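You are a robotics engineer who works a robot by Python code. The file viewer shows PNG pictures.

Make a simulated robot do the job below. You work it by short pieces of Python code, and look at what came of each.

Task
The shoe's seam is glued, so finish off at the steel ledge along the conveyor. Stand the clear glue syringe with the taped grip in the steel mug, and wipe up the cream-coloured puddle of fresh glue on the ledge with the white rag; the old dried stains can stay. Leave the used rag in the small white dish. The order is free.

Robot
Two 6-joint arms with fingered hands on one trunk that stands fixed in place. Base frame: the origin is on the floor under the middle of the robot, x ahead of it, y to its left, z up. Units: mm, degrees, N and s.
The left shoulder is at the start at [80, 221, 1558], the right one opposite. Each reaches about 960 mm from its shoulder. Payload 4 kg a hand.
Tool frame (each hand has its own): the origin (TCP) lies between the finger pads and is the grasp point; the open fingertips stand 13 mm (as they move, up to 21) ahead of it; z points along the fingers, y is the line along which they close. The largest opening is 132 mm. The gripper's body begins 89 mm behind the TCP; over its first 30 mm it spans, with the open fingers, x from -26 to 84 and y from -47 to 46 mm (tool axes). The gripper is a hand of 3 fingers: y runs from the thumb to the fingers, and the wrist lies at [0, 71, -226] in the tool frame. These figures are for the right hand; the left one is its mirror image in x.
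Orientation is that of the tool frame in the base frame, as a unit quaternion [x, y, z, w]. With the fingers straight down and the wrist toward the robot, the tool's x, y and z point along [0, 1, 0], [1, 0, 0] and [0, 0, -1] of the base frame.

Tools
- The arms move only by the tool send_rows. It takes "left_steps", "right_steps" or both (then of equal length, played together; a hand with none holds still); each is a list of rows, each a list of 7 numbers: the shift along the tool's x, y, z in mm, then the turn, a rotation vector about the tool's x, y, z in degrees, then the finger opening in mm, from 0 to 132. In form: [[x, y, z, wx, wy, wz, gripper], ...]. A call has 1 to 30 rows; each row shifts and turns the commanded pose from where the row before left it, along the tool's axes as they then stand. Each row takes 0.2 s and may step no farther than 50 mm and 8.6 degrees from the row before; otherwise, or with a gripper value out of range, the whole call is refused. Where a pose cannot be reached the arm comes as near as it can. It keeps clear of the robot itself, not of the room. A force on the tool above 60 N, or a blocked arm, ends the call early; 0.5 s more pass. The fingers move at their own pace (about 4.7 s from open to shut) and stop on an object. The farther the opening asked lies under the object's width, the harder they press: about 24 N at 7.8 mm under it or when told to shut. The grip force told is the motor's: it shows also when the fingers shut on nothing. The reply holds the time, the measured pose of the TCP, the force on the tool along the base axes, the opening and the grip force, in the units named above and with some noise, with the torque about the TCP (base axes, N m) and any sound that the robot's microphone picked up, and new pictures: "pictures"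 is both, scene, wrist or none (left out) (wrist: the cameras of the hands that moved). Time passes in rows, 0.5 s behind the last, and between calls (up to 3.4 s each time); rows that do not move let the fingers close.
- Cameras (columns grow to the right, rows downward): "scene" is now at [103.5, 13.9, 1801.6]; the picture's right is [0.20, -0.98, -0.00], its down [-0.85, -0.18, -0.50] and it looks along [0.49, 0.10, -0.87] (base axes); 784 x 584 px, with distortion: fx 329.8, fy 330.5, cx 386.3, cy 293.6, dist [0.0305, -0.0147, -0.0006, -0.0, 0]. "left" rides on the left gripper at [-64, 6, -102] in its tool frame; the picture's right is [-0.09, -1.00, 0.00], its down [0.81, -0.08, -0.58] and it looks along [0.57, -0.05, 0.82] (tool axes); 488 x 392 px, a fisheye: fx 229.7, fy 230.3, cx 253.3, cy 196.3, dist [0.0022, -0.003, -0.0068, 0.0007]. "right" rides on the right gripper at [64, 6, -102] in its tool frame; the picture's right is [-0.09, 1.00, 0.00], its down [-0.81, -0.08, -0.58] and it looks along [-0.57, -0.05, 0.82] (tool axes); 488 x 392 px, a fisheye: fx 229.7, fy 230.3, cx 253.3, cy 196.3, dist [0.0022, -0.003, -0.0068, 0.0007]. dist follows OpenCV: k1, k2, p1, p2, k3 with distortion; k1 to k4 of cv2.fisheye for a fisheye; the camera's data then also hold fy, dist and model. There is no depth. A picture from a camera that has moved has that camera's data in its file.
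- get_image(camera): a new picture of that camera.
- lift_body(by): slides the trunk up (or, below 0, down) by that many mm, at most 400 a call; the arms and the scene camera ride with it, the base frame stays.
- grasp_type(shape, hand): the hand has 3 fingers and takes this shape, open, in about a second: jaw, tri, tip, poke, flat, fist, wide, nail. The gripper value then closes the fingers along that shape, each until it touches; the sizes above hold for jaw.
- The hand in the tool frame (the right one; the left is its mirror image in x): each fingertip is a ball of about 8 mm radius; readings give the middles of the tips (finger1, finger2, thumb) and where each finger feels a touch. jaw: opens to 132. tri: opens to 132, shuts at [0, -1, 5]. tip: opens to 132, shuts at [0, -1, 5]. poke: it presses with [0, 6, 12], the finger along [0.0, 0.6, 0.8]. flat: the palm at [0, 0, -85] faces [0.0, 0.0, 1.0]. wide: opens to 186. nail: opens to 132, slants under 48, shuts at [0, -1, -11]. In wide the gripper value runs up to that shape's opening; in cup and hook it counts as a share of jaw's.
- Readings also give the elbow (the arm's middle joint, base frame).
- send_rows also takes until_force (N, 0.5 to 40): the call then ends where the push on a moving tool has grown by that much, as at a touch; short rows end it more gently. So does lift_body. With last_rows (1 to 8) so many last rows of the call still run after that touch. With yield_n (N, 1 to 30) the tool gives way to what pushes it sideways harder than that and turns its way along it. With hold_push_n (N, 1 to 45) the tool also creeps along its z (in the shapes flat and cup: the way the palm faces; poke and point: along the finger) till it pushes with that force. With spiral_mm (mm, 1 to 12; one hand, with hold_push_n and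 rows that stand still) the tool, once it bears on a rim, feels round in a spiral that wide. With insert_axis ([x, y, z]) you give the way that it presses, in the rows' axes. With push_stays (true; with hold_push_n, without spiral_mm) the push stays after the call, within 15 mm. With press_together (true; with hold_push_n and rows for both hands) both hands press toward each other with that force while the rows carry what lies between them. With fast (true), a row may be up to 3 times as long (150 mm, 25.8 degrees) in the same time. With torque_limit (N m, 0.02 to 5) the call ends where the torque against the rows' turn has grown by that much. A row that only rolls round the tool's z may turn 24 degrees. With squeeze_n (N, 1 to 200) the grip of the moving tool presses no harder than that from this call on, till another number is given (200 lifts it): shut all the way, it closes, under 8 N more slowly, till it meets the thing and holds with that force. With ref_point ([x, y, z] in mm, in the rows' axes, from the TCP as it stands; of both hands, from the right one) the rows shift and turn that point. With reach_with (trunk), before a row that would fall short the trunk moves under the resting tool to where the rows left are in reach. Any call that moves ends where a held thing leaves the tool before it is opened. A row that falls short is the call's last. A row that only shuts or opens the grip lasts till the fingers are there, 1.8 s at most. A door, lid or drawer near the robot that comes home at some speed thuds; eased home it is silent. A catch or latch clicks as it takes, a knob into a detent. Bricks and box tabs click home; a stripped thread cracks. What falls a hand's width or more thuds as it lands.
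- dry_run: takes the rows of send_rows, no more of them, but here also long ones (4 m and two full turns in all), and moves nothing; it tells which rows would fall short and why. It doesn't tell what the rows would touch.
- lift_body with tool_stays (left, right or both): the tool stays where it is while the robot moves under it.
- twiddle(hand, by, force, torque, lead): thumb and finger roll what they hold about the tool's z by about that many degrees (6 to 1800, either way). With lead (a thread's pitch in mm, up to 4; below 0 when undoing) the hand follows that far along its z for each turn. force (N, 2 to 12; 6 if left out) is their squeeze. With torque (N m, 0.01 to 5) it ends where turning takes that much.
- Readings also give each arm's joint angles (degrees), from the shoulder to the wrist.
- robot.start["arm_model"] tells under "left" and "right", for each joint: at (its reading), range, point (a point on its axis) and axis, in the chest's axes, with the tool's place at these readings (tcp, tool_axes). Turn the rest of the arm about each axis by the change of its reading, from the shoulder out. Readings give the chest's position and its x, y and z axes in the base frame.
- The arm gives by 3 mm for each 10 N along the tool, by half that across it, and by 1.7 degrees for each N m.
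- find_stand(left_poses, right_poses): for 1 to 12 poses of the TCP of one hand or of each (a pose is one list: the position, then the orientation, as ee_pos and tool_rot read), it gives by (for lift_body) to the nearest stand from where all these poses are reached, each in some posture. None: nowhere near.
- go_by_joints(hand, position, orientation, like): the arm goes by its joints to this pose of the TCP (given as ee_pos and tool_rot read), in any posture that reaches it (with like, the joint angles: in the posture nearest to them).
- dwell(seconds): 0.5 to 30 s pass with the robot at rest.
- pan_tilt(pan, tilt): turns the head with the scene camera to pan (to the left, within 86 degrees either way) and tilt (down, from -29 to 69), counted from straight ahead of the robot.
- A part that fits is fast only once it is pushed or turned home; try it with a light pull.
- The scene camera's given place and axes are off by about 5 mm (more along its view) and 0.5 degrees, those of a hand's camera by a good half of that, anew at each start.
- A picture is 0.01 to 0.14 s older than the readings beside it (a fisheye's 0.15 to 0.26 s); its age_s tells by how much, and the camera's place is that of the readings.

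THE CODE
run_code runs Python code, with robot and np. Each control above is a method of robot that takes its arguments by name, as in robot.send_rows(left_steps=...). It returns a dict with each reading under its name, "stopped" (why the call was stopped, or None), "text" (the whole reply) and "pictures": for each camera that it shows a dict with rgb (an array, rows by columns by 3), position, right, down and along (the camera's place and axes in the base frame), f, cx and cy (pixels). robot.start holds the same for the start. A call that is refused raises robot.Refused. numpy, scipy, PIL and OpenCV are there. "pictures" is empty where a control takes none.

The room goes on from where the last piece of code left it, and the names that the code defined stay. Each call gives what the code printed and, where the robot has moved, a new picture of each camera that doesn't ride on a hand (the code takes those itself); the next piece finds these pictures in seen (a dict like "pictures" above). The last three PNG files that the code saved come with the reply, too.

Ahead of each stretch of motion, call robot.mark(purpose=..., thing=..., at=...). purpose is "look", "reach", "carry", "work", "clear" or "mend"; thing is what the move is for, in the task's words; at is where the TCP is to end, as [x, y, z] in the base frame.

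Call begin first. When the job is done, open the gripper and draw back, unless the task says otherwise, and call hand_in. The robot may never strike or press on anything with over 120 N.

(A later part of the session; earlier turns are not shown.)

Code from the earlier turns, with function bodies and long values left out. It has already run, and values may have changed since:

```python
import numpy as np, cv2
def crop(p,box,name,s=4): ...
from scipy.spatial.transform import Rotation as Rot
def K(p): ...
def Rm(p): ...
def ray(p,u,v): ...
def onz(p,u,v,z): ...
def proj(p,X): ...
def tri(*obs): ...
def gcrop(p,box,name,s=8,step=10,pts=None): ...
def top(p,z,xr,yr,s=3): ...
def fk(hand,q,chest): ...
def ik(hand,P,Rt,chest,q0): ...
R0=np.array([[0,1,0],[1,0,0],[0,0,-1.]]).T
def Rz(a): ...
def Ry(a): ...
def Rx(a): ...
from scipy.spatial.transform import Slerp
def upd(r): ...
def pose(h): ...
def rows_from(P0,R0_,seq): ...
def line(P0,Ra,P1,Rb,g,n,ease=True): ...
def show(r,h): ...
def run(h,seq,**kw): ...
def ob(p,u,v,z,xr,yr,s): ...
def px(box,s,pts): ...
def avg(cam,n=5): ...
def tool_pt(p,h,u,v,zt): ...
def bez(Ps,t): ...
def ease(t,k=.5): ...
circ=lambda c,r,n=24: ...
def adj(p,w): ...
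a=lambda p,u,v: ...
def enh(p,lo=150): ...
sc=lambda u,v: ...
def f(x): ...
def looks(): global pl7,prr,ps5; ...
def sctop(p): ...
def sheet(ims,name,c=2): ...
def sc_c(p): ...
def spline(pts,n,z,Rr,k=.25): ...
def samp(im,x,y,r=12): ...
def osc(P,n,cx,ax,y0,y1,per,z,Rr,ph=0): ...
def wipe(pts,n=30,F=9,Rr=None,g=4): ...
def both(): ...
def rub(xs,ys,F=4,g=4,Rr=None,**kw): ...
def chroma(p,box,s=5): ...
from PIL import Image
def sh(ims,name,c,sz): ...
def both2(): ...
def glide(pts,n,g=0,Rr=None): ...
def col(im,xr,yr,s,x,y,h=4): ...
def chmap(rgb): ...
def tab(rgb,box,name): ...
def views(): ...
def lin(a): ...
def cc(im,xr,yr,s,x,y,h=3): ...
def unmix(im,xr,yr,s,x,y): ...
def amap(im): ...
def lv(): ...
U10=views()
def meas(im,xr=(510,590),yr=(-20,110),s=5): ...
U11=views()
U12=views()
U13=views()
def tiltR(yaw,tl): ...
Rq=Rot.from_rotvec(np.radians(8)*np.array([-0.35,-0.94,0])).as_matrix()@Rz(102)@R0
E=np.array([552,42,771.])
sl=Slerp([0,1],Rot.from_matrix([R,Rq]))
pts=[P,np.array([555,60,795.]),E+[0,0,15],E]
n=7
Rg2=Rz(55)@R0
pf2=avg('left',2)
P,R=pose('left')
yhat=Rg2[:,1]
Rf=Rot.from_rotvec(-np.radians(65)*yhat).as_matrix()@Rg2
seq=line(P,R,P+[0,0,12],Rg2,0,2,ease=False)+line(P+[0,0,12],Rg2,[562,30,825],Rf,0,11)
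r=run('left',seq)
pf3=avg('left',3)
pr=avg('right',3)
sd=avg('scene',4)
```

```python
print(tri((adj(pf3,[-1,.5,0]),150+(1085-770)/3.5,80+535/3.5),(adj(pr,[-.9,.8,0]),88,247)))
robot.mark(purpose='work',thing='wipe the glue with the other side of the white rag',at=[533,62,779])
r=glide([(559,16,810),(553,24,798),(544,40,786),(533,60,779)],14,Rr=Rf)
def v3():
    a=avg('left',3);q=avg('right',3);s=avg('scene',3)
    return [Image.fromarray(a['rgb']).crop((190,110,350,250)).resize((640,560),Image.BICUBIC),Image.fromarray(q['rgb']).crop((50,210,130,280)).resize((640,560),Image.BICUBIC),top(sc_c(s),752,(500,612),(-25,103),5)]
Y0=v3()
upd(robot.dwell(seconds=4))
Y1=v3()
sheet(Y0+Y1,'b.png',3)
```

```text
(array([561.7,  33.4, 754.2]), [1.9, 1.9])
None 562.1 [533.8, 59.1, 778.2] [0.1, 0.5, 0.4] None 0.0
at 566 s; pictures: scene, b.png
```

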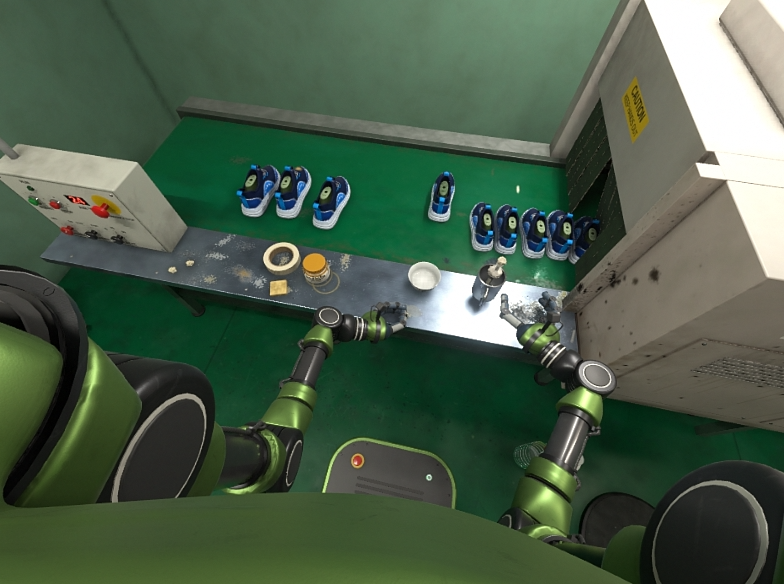

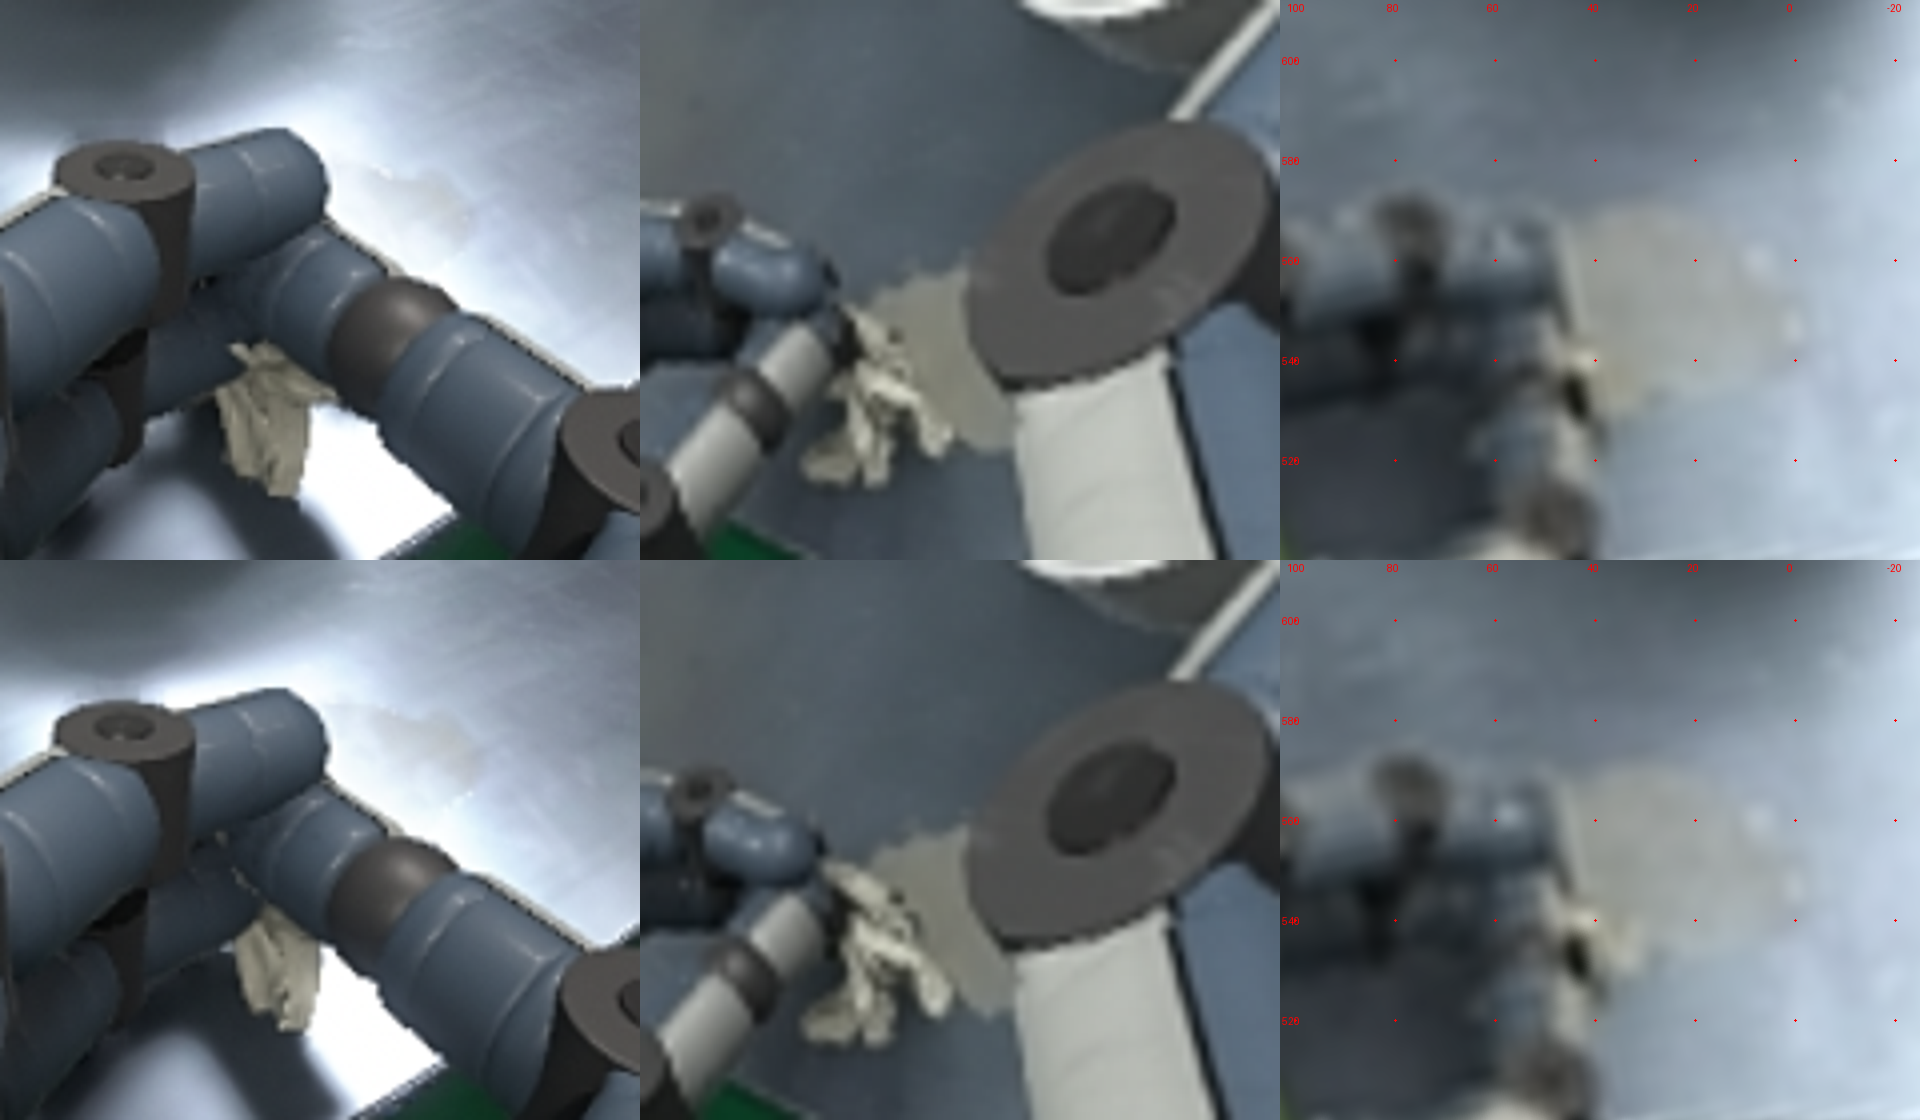

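```python
robot.mark(purpose='mend',thing='turn the white rag over',at=[562,12,835])
P,R=pose('left')
Rf2=Rot.from_rotvec(-np.radians(85)*yhat).as_matrix()@Rg2
E=np.array([562,12,836.])
pts=[P,P+[3,-4,45],E+[-10,15,0],E]
sl=Slerp([0,1],Rot.from_matrix([R,Rf2]))
n=8;seq=[]
for i in range(1,n+1):
    t=i/n;t=0.4*t+0.6*t*t*(3-2*t)
    seq.append((bez(pts,t),sl(min(t,1)).as_matrix(),0))
r=run('left',seq)
pf4=avg('left',3); gcrop(pf4,(170,120,330,290),'l.png',6)
pr=avg('right',3); gcrop(pr,(30,180,130,280),'r.png',9)
```

```text
stopped None t 569.1
  left_ee_pos [560.8, 12.1, 835.4]
  left_tool_rot [0.223, 0.703, -0.202, 0.644]
  left_ft_force [-0.1, -0.4, -1.2]
  left_ft_torque [0.03, 0.02, 0.02]
  left_grip_width 0.0
  left_grip_force 14.0
  left_shape jaw
  left_fingertips [[-12.0, 1.3, 5.2], [12.7, 5.5, 7.0], [-0.2, -2.8, 4.0]]
  left_joint angles [-3.5, -0.2, 0.0, 67.6, 93.4, -71.6, -19.5]
  left_elbow [115.4, 221.3, 1024.7]
  left joints allow a turn about the tool's z of [230.0, -90.0]
  chest [2.4, 0.0, 1398.9]
["left joints allow a turn about the tool's z of: [230.0, -90.0]"]
at 569 s; pictures: scene, l.png, r.png
```

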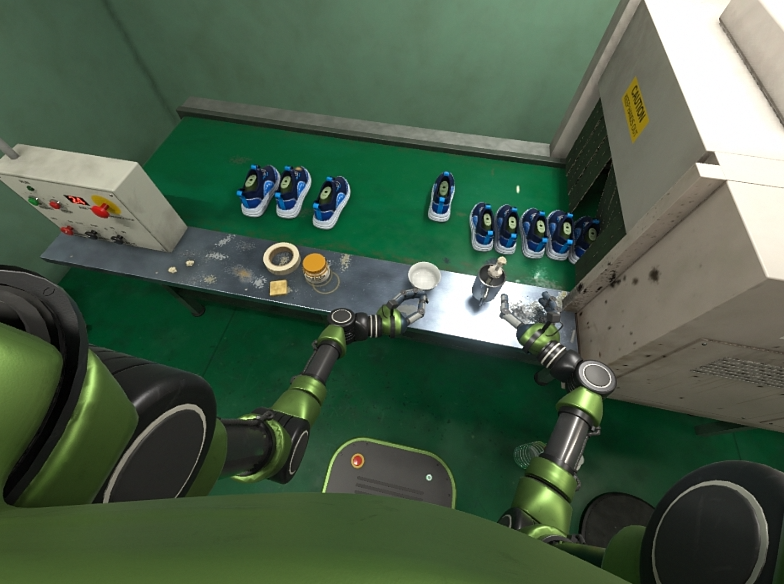

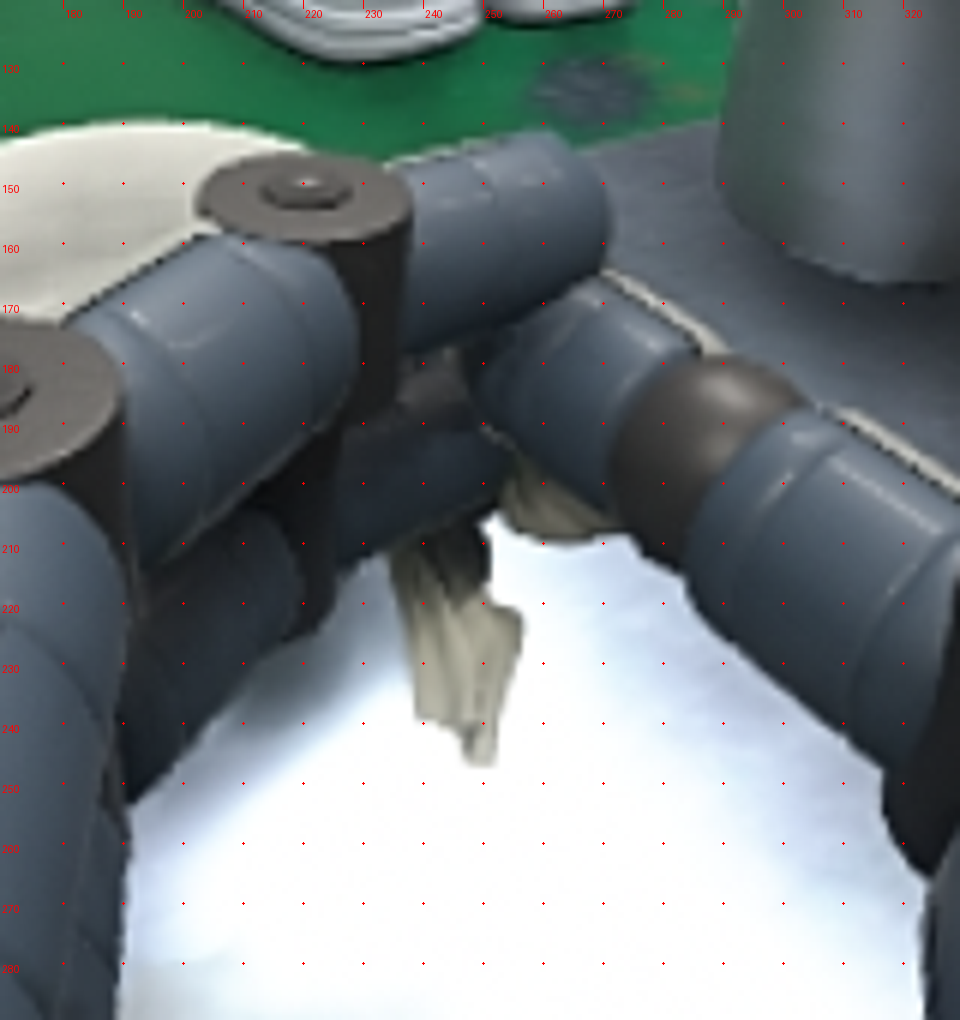

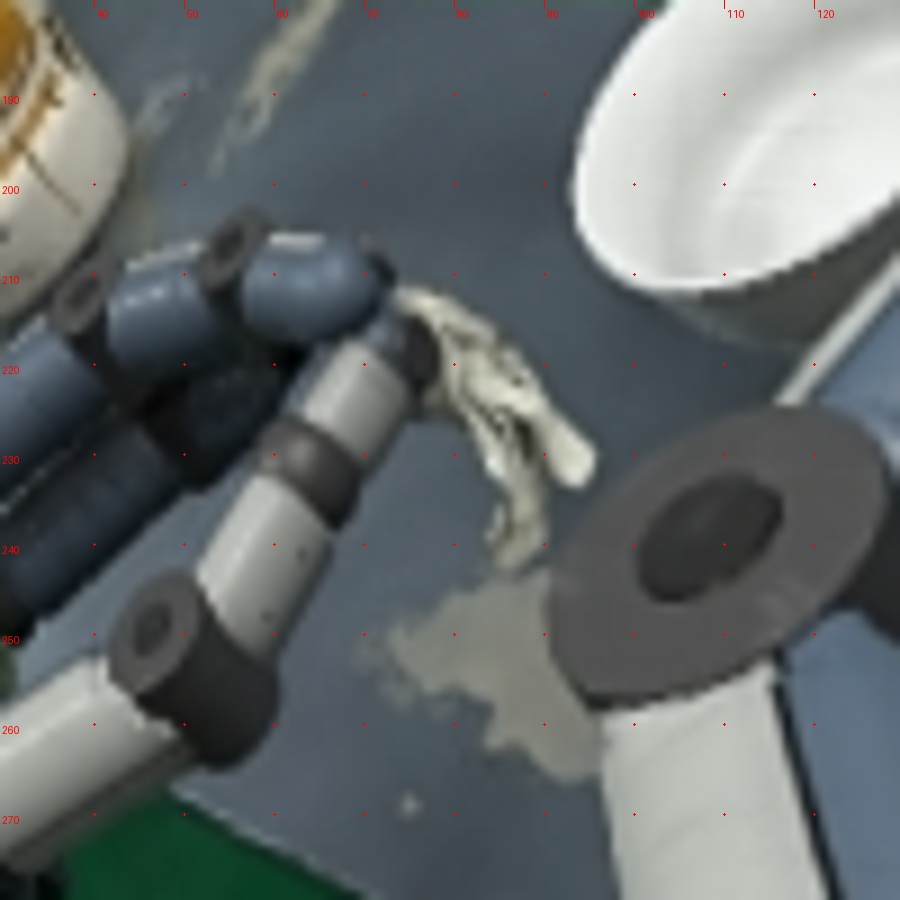

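```python
pra=adj(pr,[-.9,.8,0]);pla=adj(pf4,[-1,.5,0])
print(tri((pla,249,247),(pra,85,242)), tri((pla,243,222),(pra,89,237)), tri((pla,266,208),(pra,94,232)))
print(onz(pra,75,268,751), onz(pra,92,265,751), onz(pra,72,250,751))
print(proj(pra,np.array([pose('left')[0]+pose('left')[1]@[-12,1.3,5.2]])))
```

```text
(array([559. ,  10.9, 782.8]), [0.7, 0.7]) (array([571. ,   5.2, 787.7]), [3.9, 3.9]) (array([572.7, -12.5, 795.8]), [0.2, 0.2])
[524.   45.8 751. ] [538.6  10.8 751. ] [551.   73.9 751. ]
[[ 60.9 210.5]]
at 569 s; pictures: none, as the robot has not moved
```

```python
robot.mark(purpose='work',thing='wipe the glue with the other side of the white rag',at=[542,52,781])
P,R=pose('left')
Rf3=Rot.from_rotvec(-np.radians(76)*yhat).as_matrix()@Rg2
seq=line(P,R,[566,10,803],Rf2,0,3)+line([566,10,803],Rf2,[554,31,798],Rf2,0,4,ease=False)+line([554,31,798],Rf2,[542,52,780],Rf3,0,6,ease=False)
r=run('left',seq)
Y2=v3()
upd(robot.dwell(seconds=4))
Y3=v3()
sheet(Y2+Y3,'b.png',3)
```

```text
stopped None t 573.1
  left_ee_pos [543.7, 52.9, 782.1]
  left_tool_rot [0.238, 0.75, -0.185, 0.588]
  left_ft_force [0.4, 0.1, -0.4]
  left_ft_torque [-0.01, 0.01, 0.0]
  left_grip_width 0.0
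  left_grip_force 14.0
  left_shape jaw
  left_fingertips [[-12.0, 1.3, 5.2], [12.7, 5.5, 7.0], [-0.2, -2.8, 4.0]]
  left_joint angles [2.9, -0.5, 0.0, 64.0, 85.1, -75.4, -16.0]
  left_elbow [116.4, 224.0, 1020.1]
  left joints allow a turn about the tool's z of [220.0, -100.0]
  chest [2.3, 0.1, 1398.9]
["left joints allow a turn about the tool's z of: [220.0, -100.0]"]
at 577 s; pictures: scene, b.png
```

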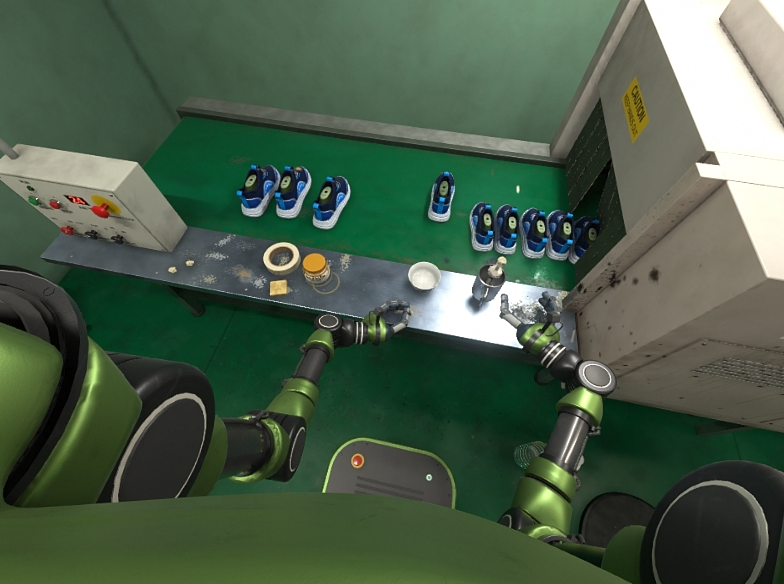

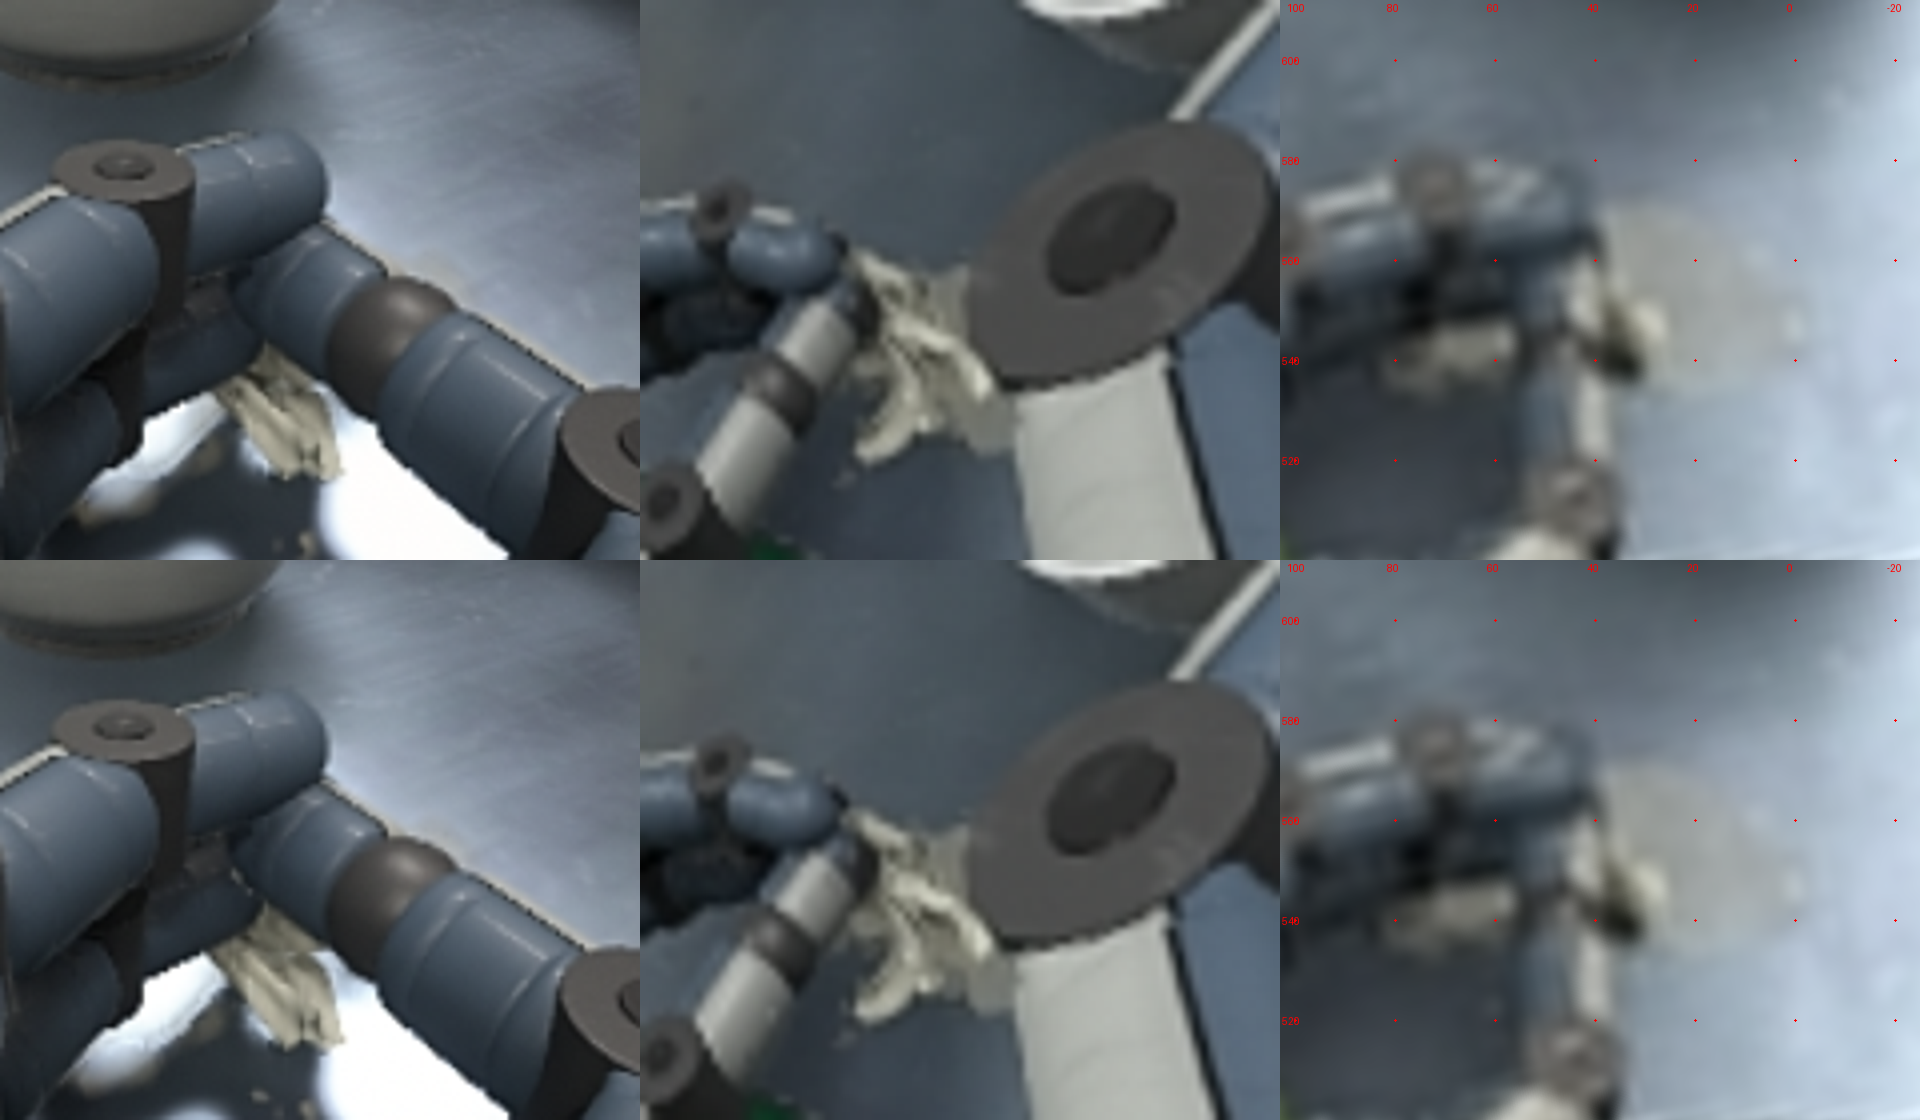

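```python
P,R=pose('left')
E=np.array([551,42,778.])
Rf4=Rot.from_rotvec(-np.radians(74)*yhat).as_matrix()@Rg2
seq=line(P,R,[556,36,780],Rf4,0,3)+line([556,36,780],Rf4,E,Rf4,0,2)+[(E,Rf4,30)]
B_=E+[-14,10,14]
seq+=line(E,Rf4,B_,Rf4,34,2,ease=False)
r=run('left',seq)
Y4=v3()
P,R=pose('left')
Rh=Rz(66)@Ry(-1)@R0
r=run('left',line(P,R,[556,38,795],Rh,34,13))
Y5=v3()
sheet(Y4+Y5,'b.png',3)
pf=avg('left',3); top(adj(pf,[-1,.5,0]),758,(505,595),(-15,95),10).save('z.png')
```

```text
stopped None t 579.9
  left_ee_pos [537.4, 52.3, 790.5]
  left_tool_rot [0.239, 0.763, -0.178, 0.574]
  left_ft_force [0.0, 0.4, 0.3]
  left_ft_torque [-0.03, -0.02, -0.02]
  left_grip_width 34.3
  left_grip_force 0.1
  left_shape jaw
  left_fingertips [[-12.2, 24.5, 5.8], [11.9, 25.0, 5.5], [-0.2, -26.2, 4.5]]
  left_joint angles [2.3, -3.2, 0.0, 70.6, 82.9, -74.4, -10.0]
  left_elbow [96.0, 222.7, 1022.0]
  left joints allow a turn about the tool's z of [220.0, -100.0]
  chest [2.2, 0.1, 1398.9]
["left joints allow a turn about the tool's z of: [220.0, -100.0]"]
stopped None t 582.9
  left_ee_pos [553.6, 37.8, 796.2]
  left_tool_rot [0.211, 0.977, 0.008, 0.0]
  left_ft_force [-0.2, 0.8, -0.1]
  left_ft_torque [-0.01, 0.01, -0.02]
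  left_grip_width 34.5
  left_grip_force 0.0
  left_shape jaw
  left_fingertips [[-12.2, 24.5, 5.8], [11.9, 25.0, 5.5], [-0.2, -26.2, 4.5]]
  left_joint angles [-13.7, 21.6, 0.0, 68.1, 38.6, -96.4, 81.5]
  left_elbow [248.3, 180.2, 1064.8]
  left joints allow a turn about the tool's z of [40.0, -80.0]
  chest [1.9, -0.7, 1398.2]
["left joints allow a turn about the tool's z of: [40.0, -80.0]"]
at 583 s; pictures: scene, b.png, z.png
```

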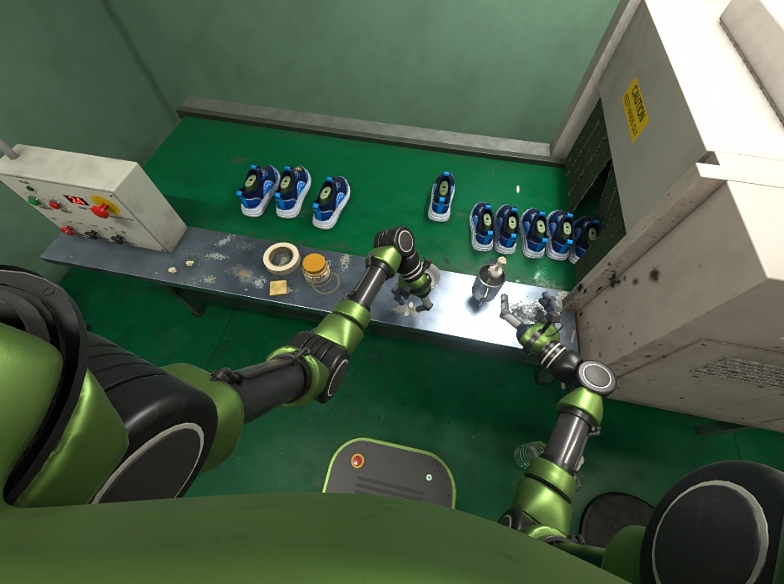

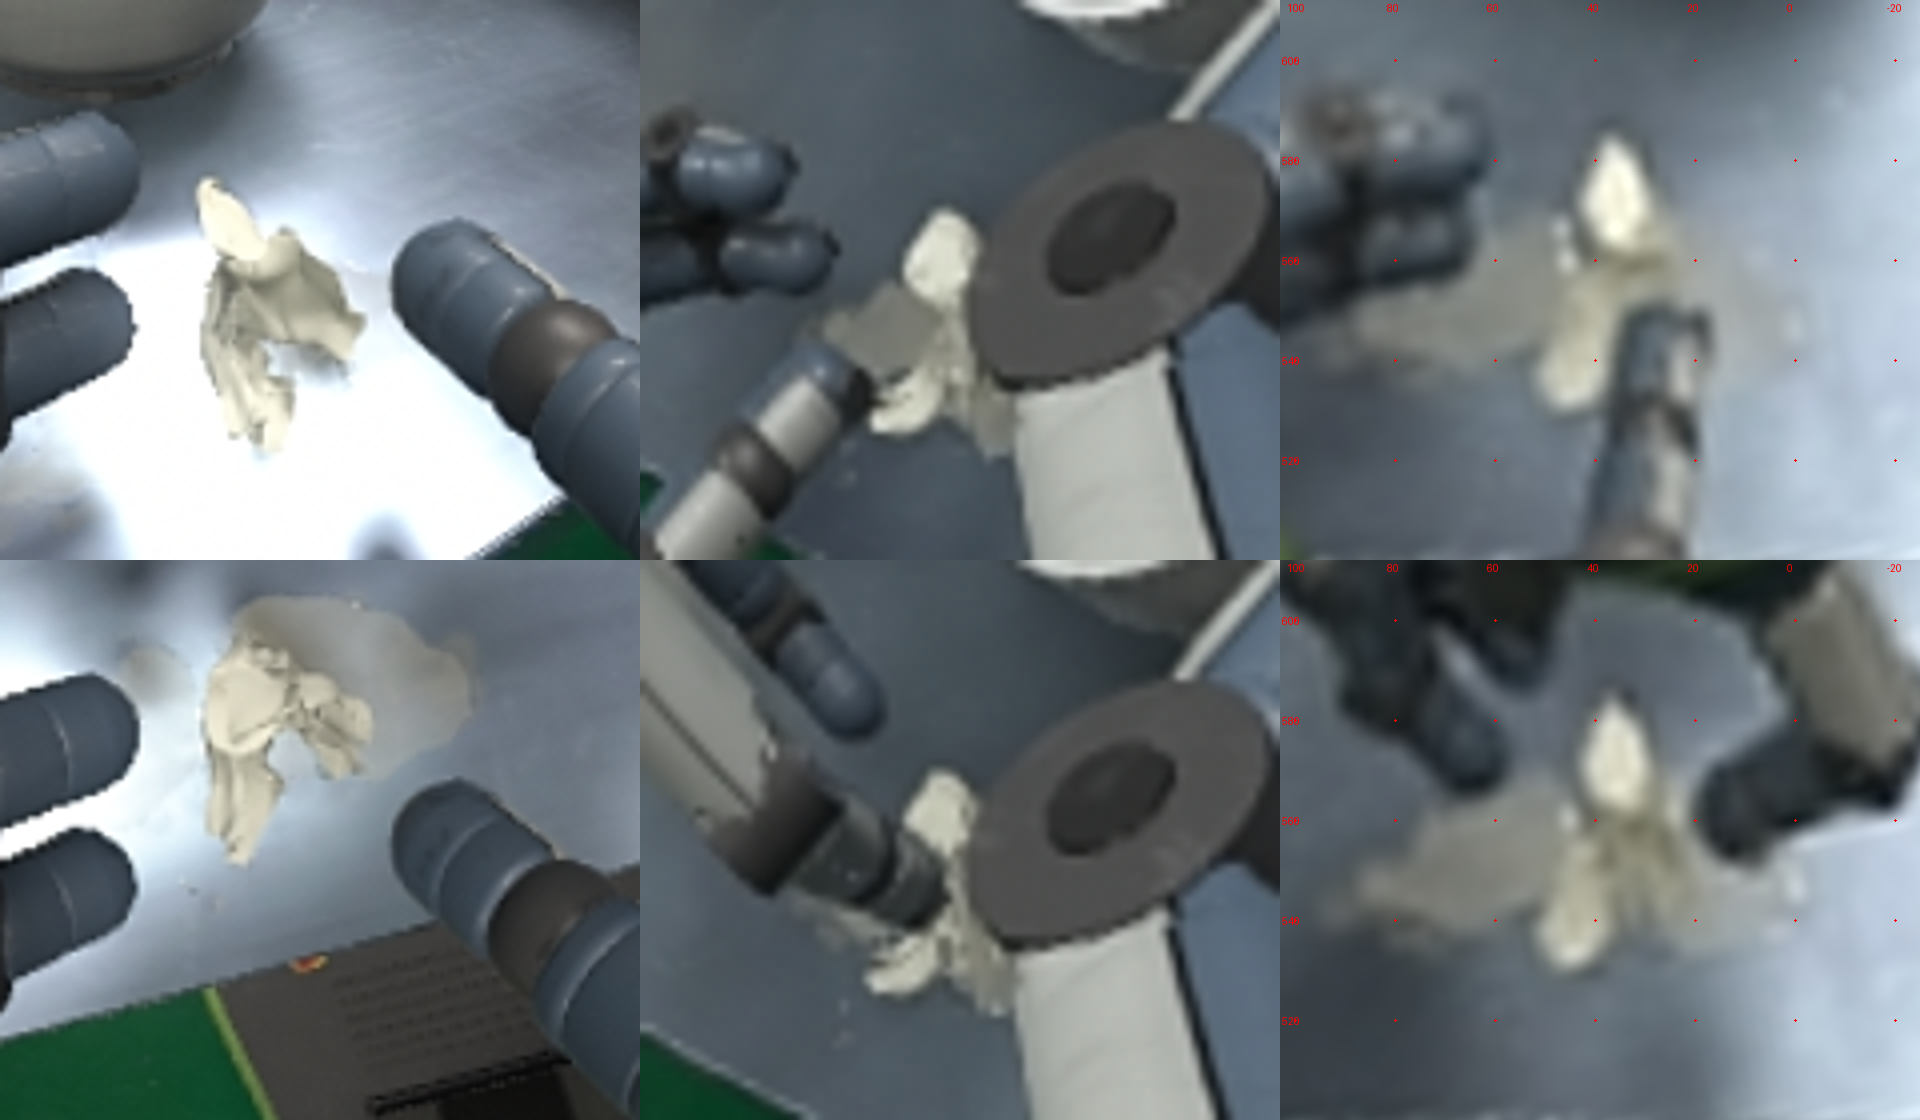

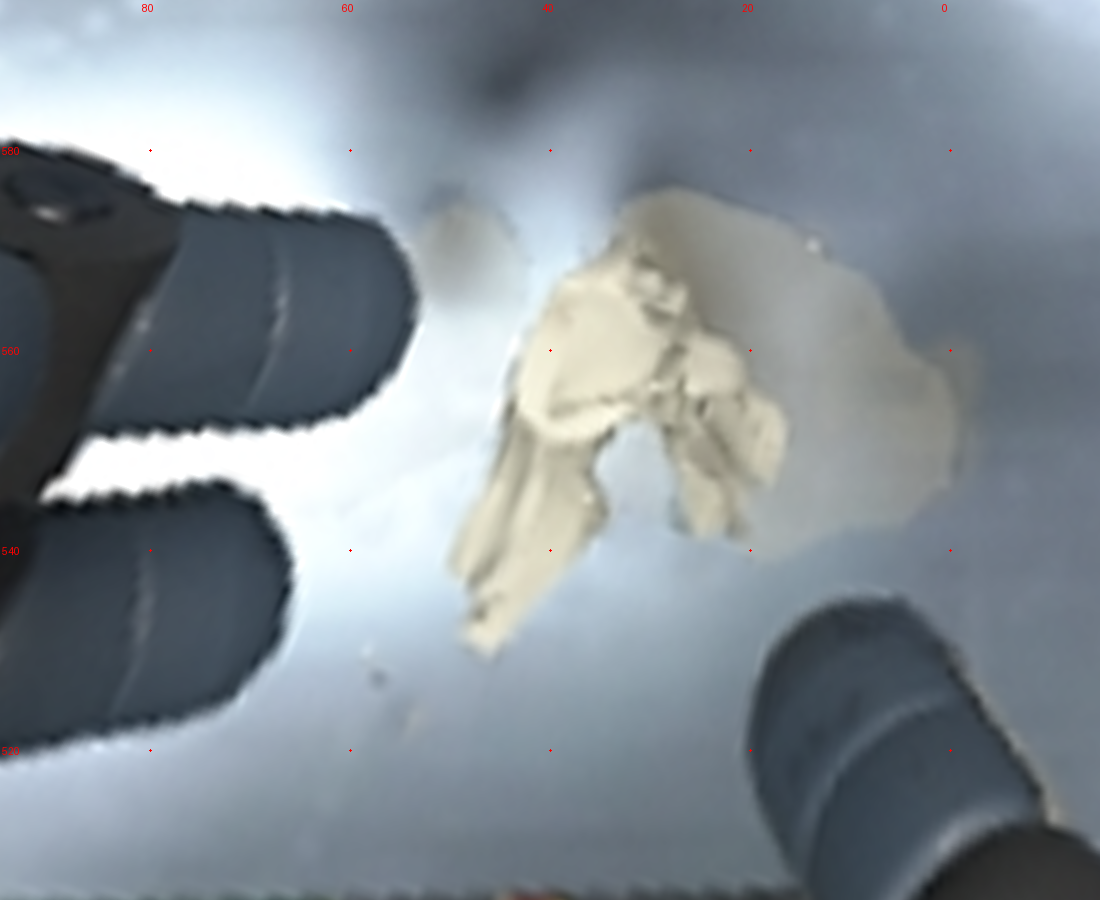

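```python
pla=adj(pf,[-1,.5,0]); s_=sc_c(avg('scene',3)); pr=avg('right',2); pra=adj(pr,[-.9,.8,0])
uv=proj(s_,np.array([[585.,37,752]]))[0]; ul=proj(pla,np.array([[553.,37,758]]))[0]
print(tri((pla,*ul),(s_,*uv)), tri((pla,*ul),(pra,85,238)))
```

```text
(array([565.8,  34.2, 786.1]), [1.8, 1.8]) (array([565.8,  30.6, 775.4]), [5.5, 5.5])
at 583 s; pictures: none, as the robot has not moved
```

```python
robot.mark(purpose='reach',thing='white rag',at=[567,33,782])
P,R=pose('left')
A=np.array([567,33,782.])
r=run('left',line(P,R,A,Rh,26,3)+[(A,Rh,26),(A,Rh,0)])
robot.mark(purpose='work',thing='wipe the glue with the white rag',at=[556,36,769])
r=glide([(560,45,776),(553,62,772),(556,66,771),(560,45,771),(556,15,770)],24,Rr=Rh)
U14=views()
r=glide([(548,18,769.5),(549,40,769),(556,36,769)],12,Rr=Rh)
U15=views()
r=glide([(557,40,797),(565,108,800)],6,Rr=Rh)
U16=views()
sheet(U13+U14+U15+U16,'b.png',3)
print(meas(U16[1]))
```

```text
stopped None t 585.8
  left_ee_pos [569.2, 32.6, 780.6]
  left_tool_rot [0.207, 0.978, 0.009, 0.003]
  left_ft_force [-0.2, 0.1, 0.3]
  left_mean force [-0.03, 0.09, -0.09]
  left_ft_torque [-0.02, -0.02, 0.02]
  left_grip_width 0.2
  left_grip_force 14.0
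  left_shape jaw
  left_fingertips [[-11.6, 1.5, 6.3], [11.8, 1.6, 4.9], [-0.4, -3.5, 3.3]]
  left_joint angles [-13.9, 24.4, 0.0, 61.3, 38.2, -92.7, 79.4]
  left_elbow [265.3, 176.4, 1072.0]
  left joints allow a turn about the tool's z of [260.0, -80.0]
  chest [1.7, -0.6, 1398.2]
["left joints allow a turn about the tool's z of: [260.0, -80.0]"]
None 591.1 [555.1, 15.5, 769.0] [0.7, -0.4, 0.6] None 0.2
None 594.4 [555.8, 36.1, 770.6] [-0.6, 0.4, -0.2] None 0.2
None 596.7 [565.9, 106.6, 800.6] [0.2, 0.3, 0.2] None 0.2
sum 680 area 2984 centre 0.172
at 597 s; pictures: scene, b.png
```

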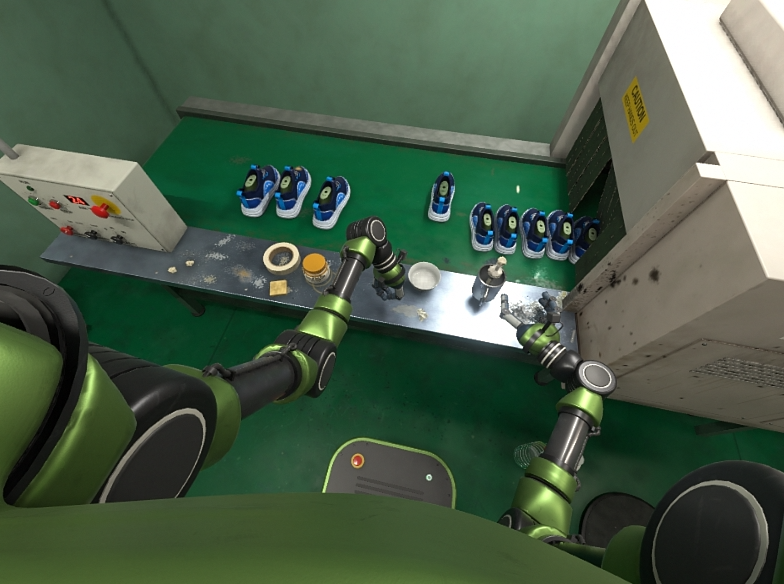

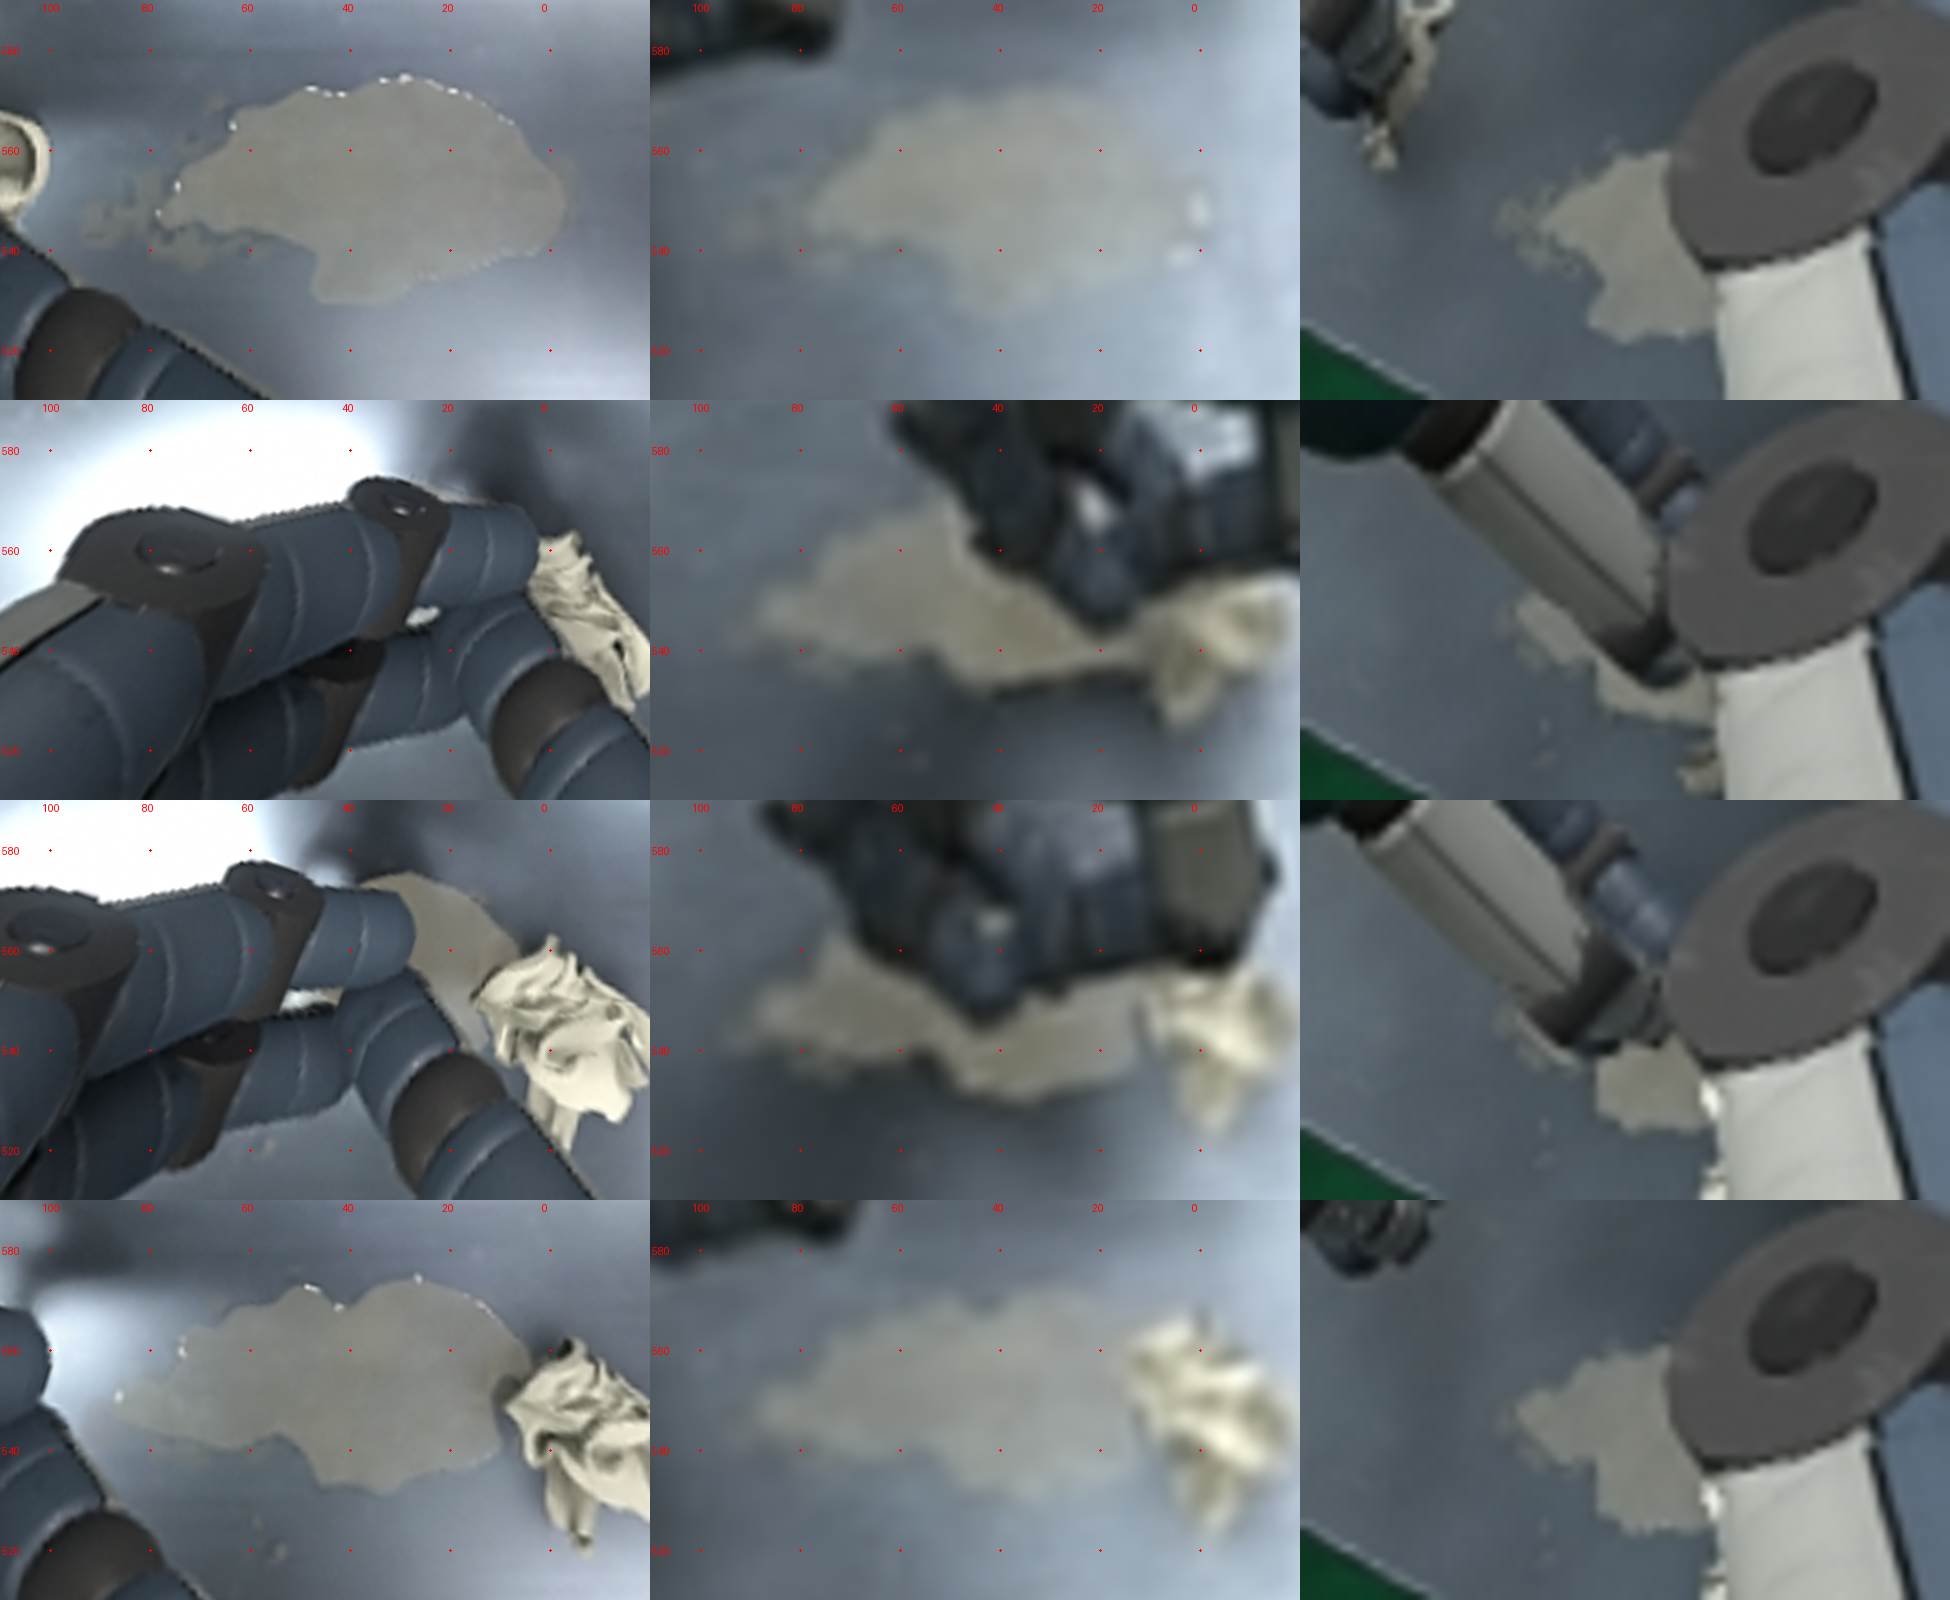

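```python
robot.mark(purpose='mend',thing='white rag',at=[548,-5,767])
P,R=pose('left')
r=run('left',line(P,R,[549,-5,794],Rh,46,9))
pf=avg('left',3); top(adj(pf,[-1,.5,0]),762,(505,595),(-55,55),10).save('z.png')
top(sc_c(avg('scene',4)),760,(505,595),(-55,55),8).save('a.png')
```

```text
stopped None t 599.3
  left_ee_pos [549.2, -5.5, 792.9]
  left_tool_rot [0.207, 0.978, 0.011, 0.001]
  left_ft_force [-0.2, 0.5, 0.9]
  left_ft_torque [-0.02, -0.01, -0.04]
  left_grip_width 44.5
  left_grip_force 0.0
  left_shape jaw
  left_fingertips [[-11.6, 31.2, 4.4], [12.6, 31.6, 6.0], [0.2, -31.7, 3.9]]
  left_joint angles [-18.4, 22.8, 0.0, 66.0, 38.6, -92.5, 85.0]
  left_elbow [246.4, 162.2, 1067.3]
  left joints allow a turn about the tool's z of [60.0, -80.0]
  chest [3.2, -0.8, 1396.8]
["left joints allow a turn about the tool's z of: [60.0, -80.0]"]
at 599 s; pictures: scene, z.png, a.png
```

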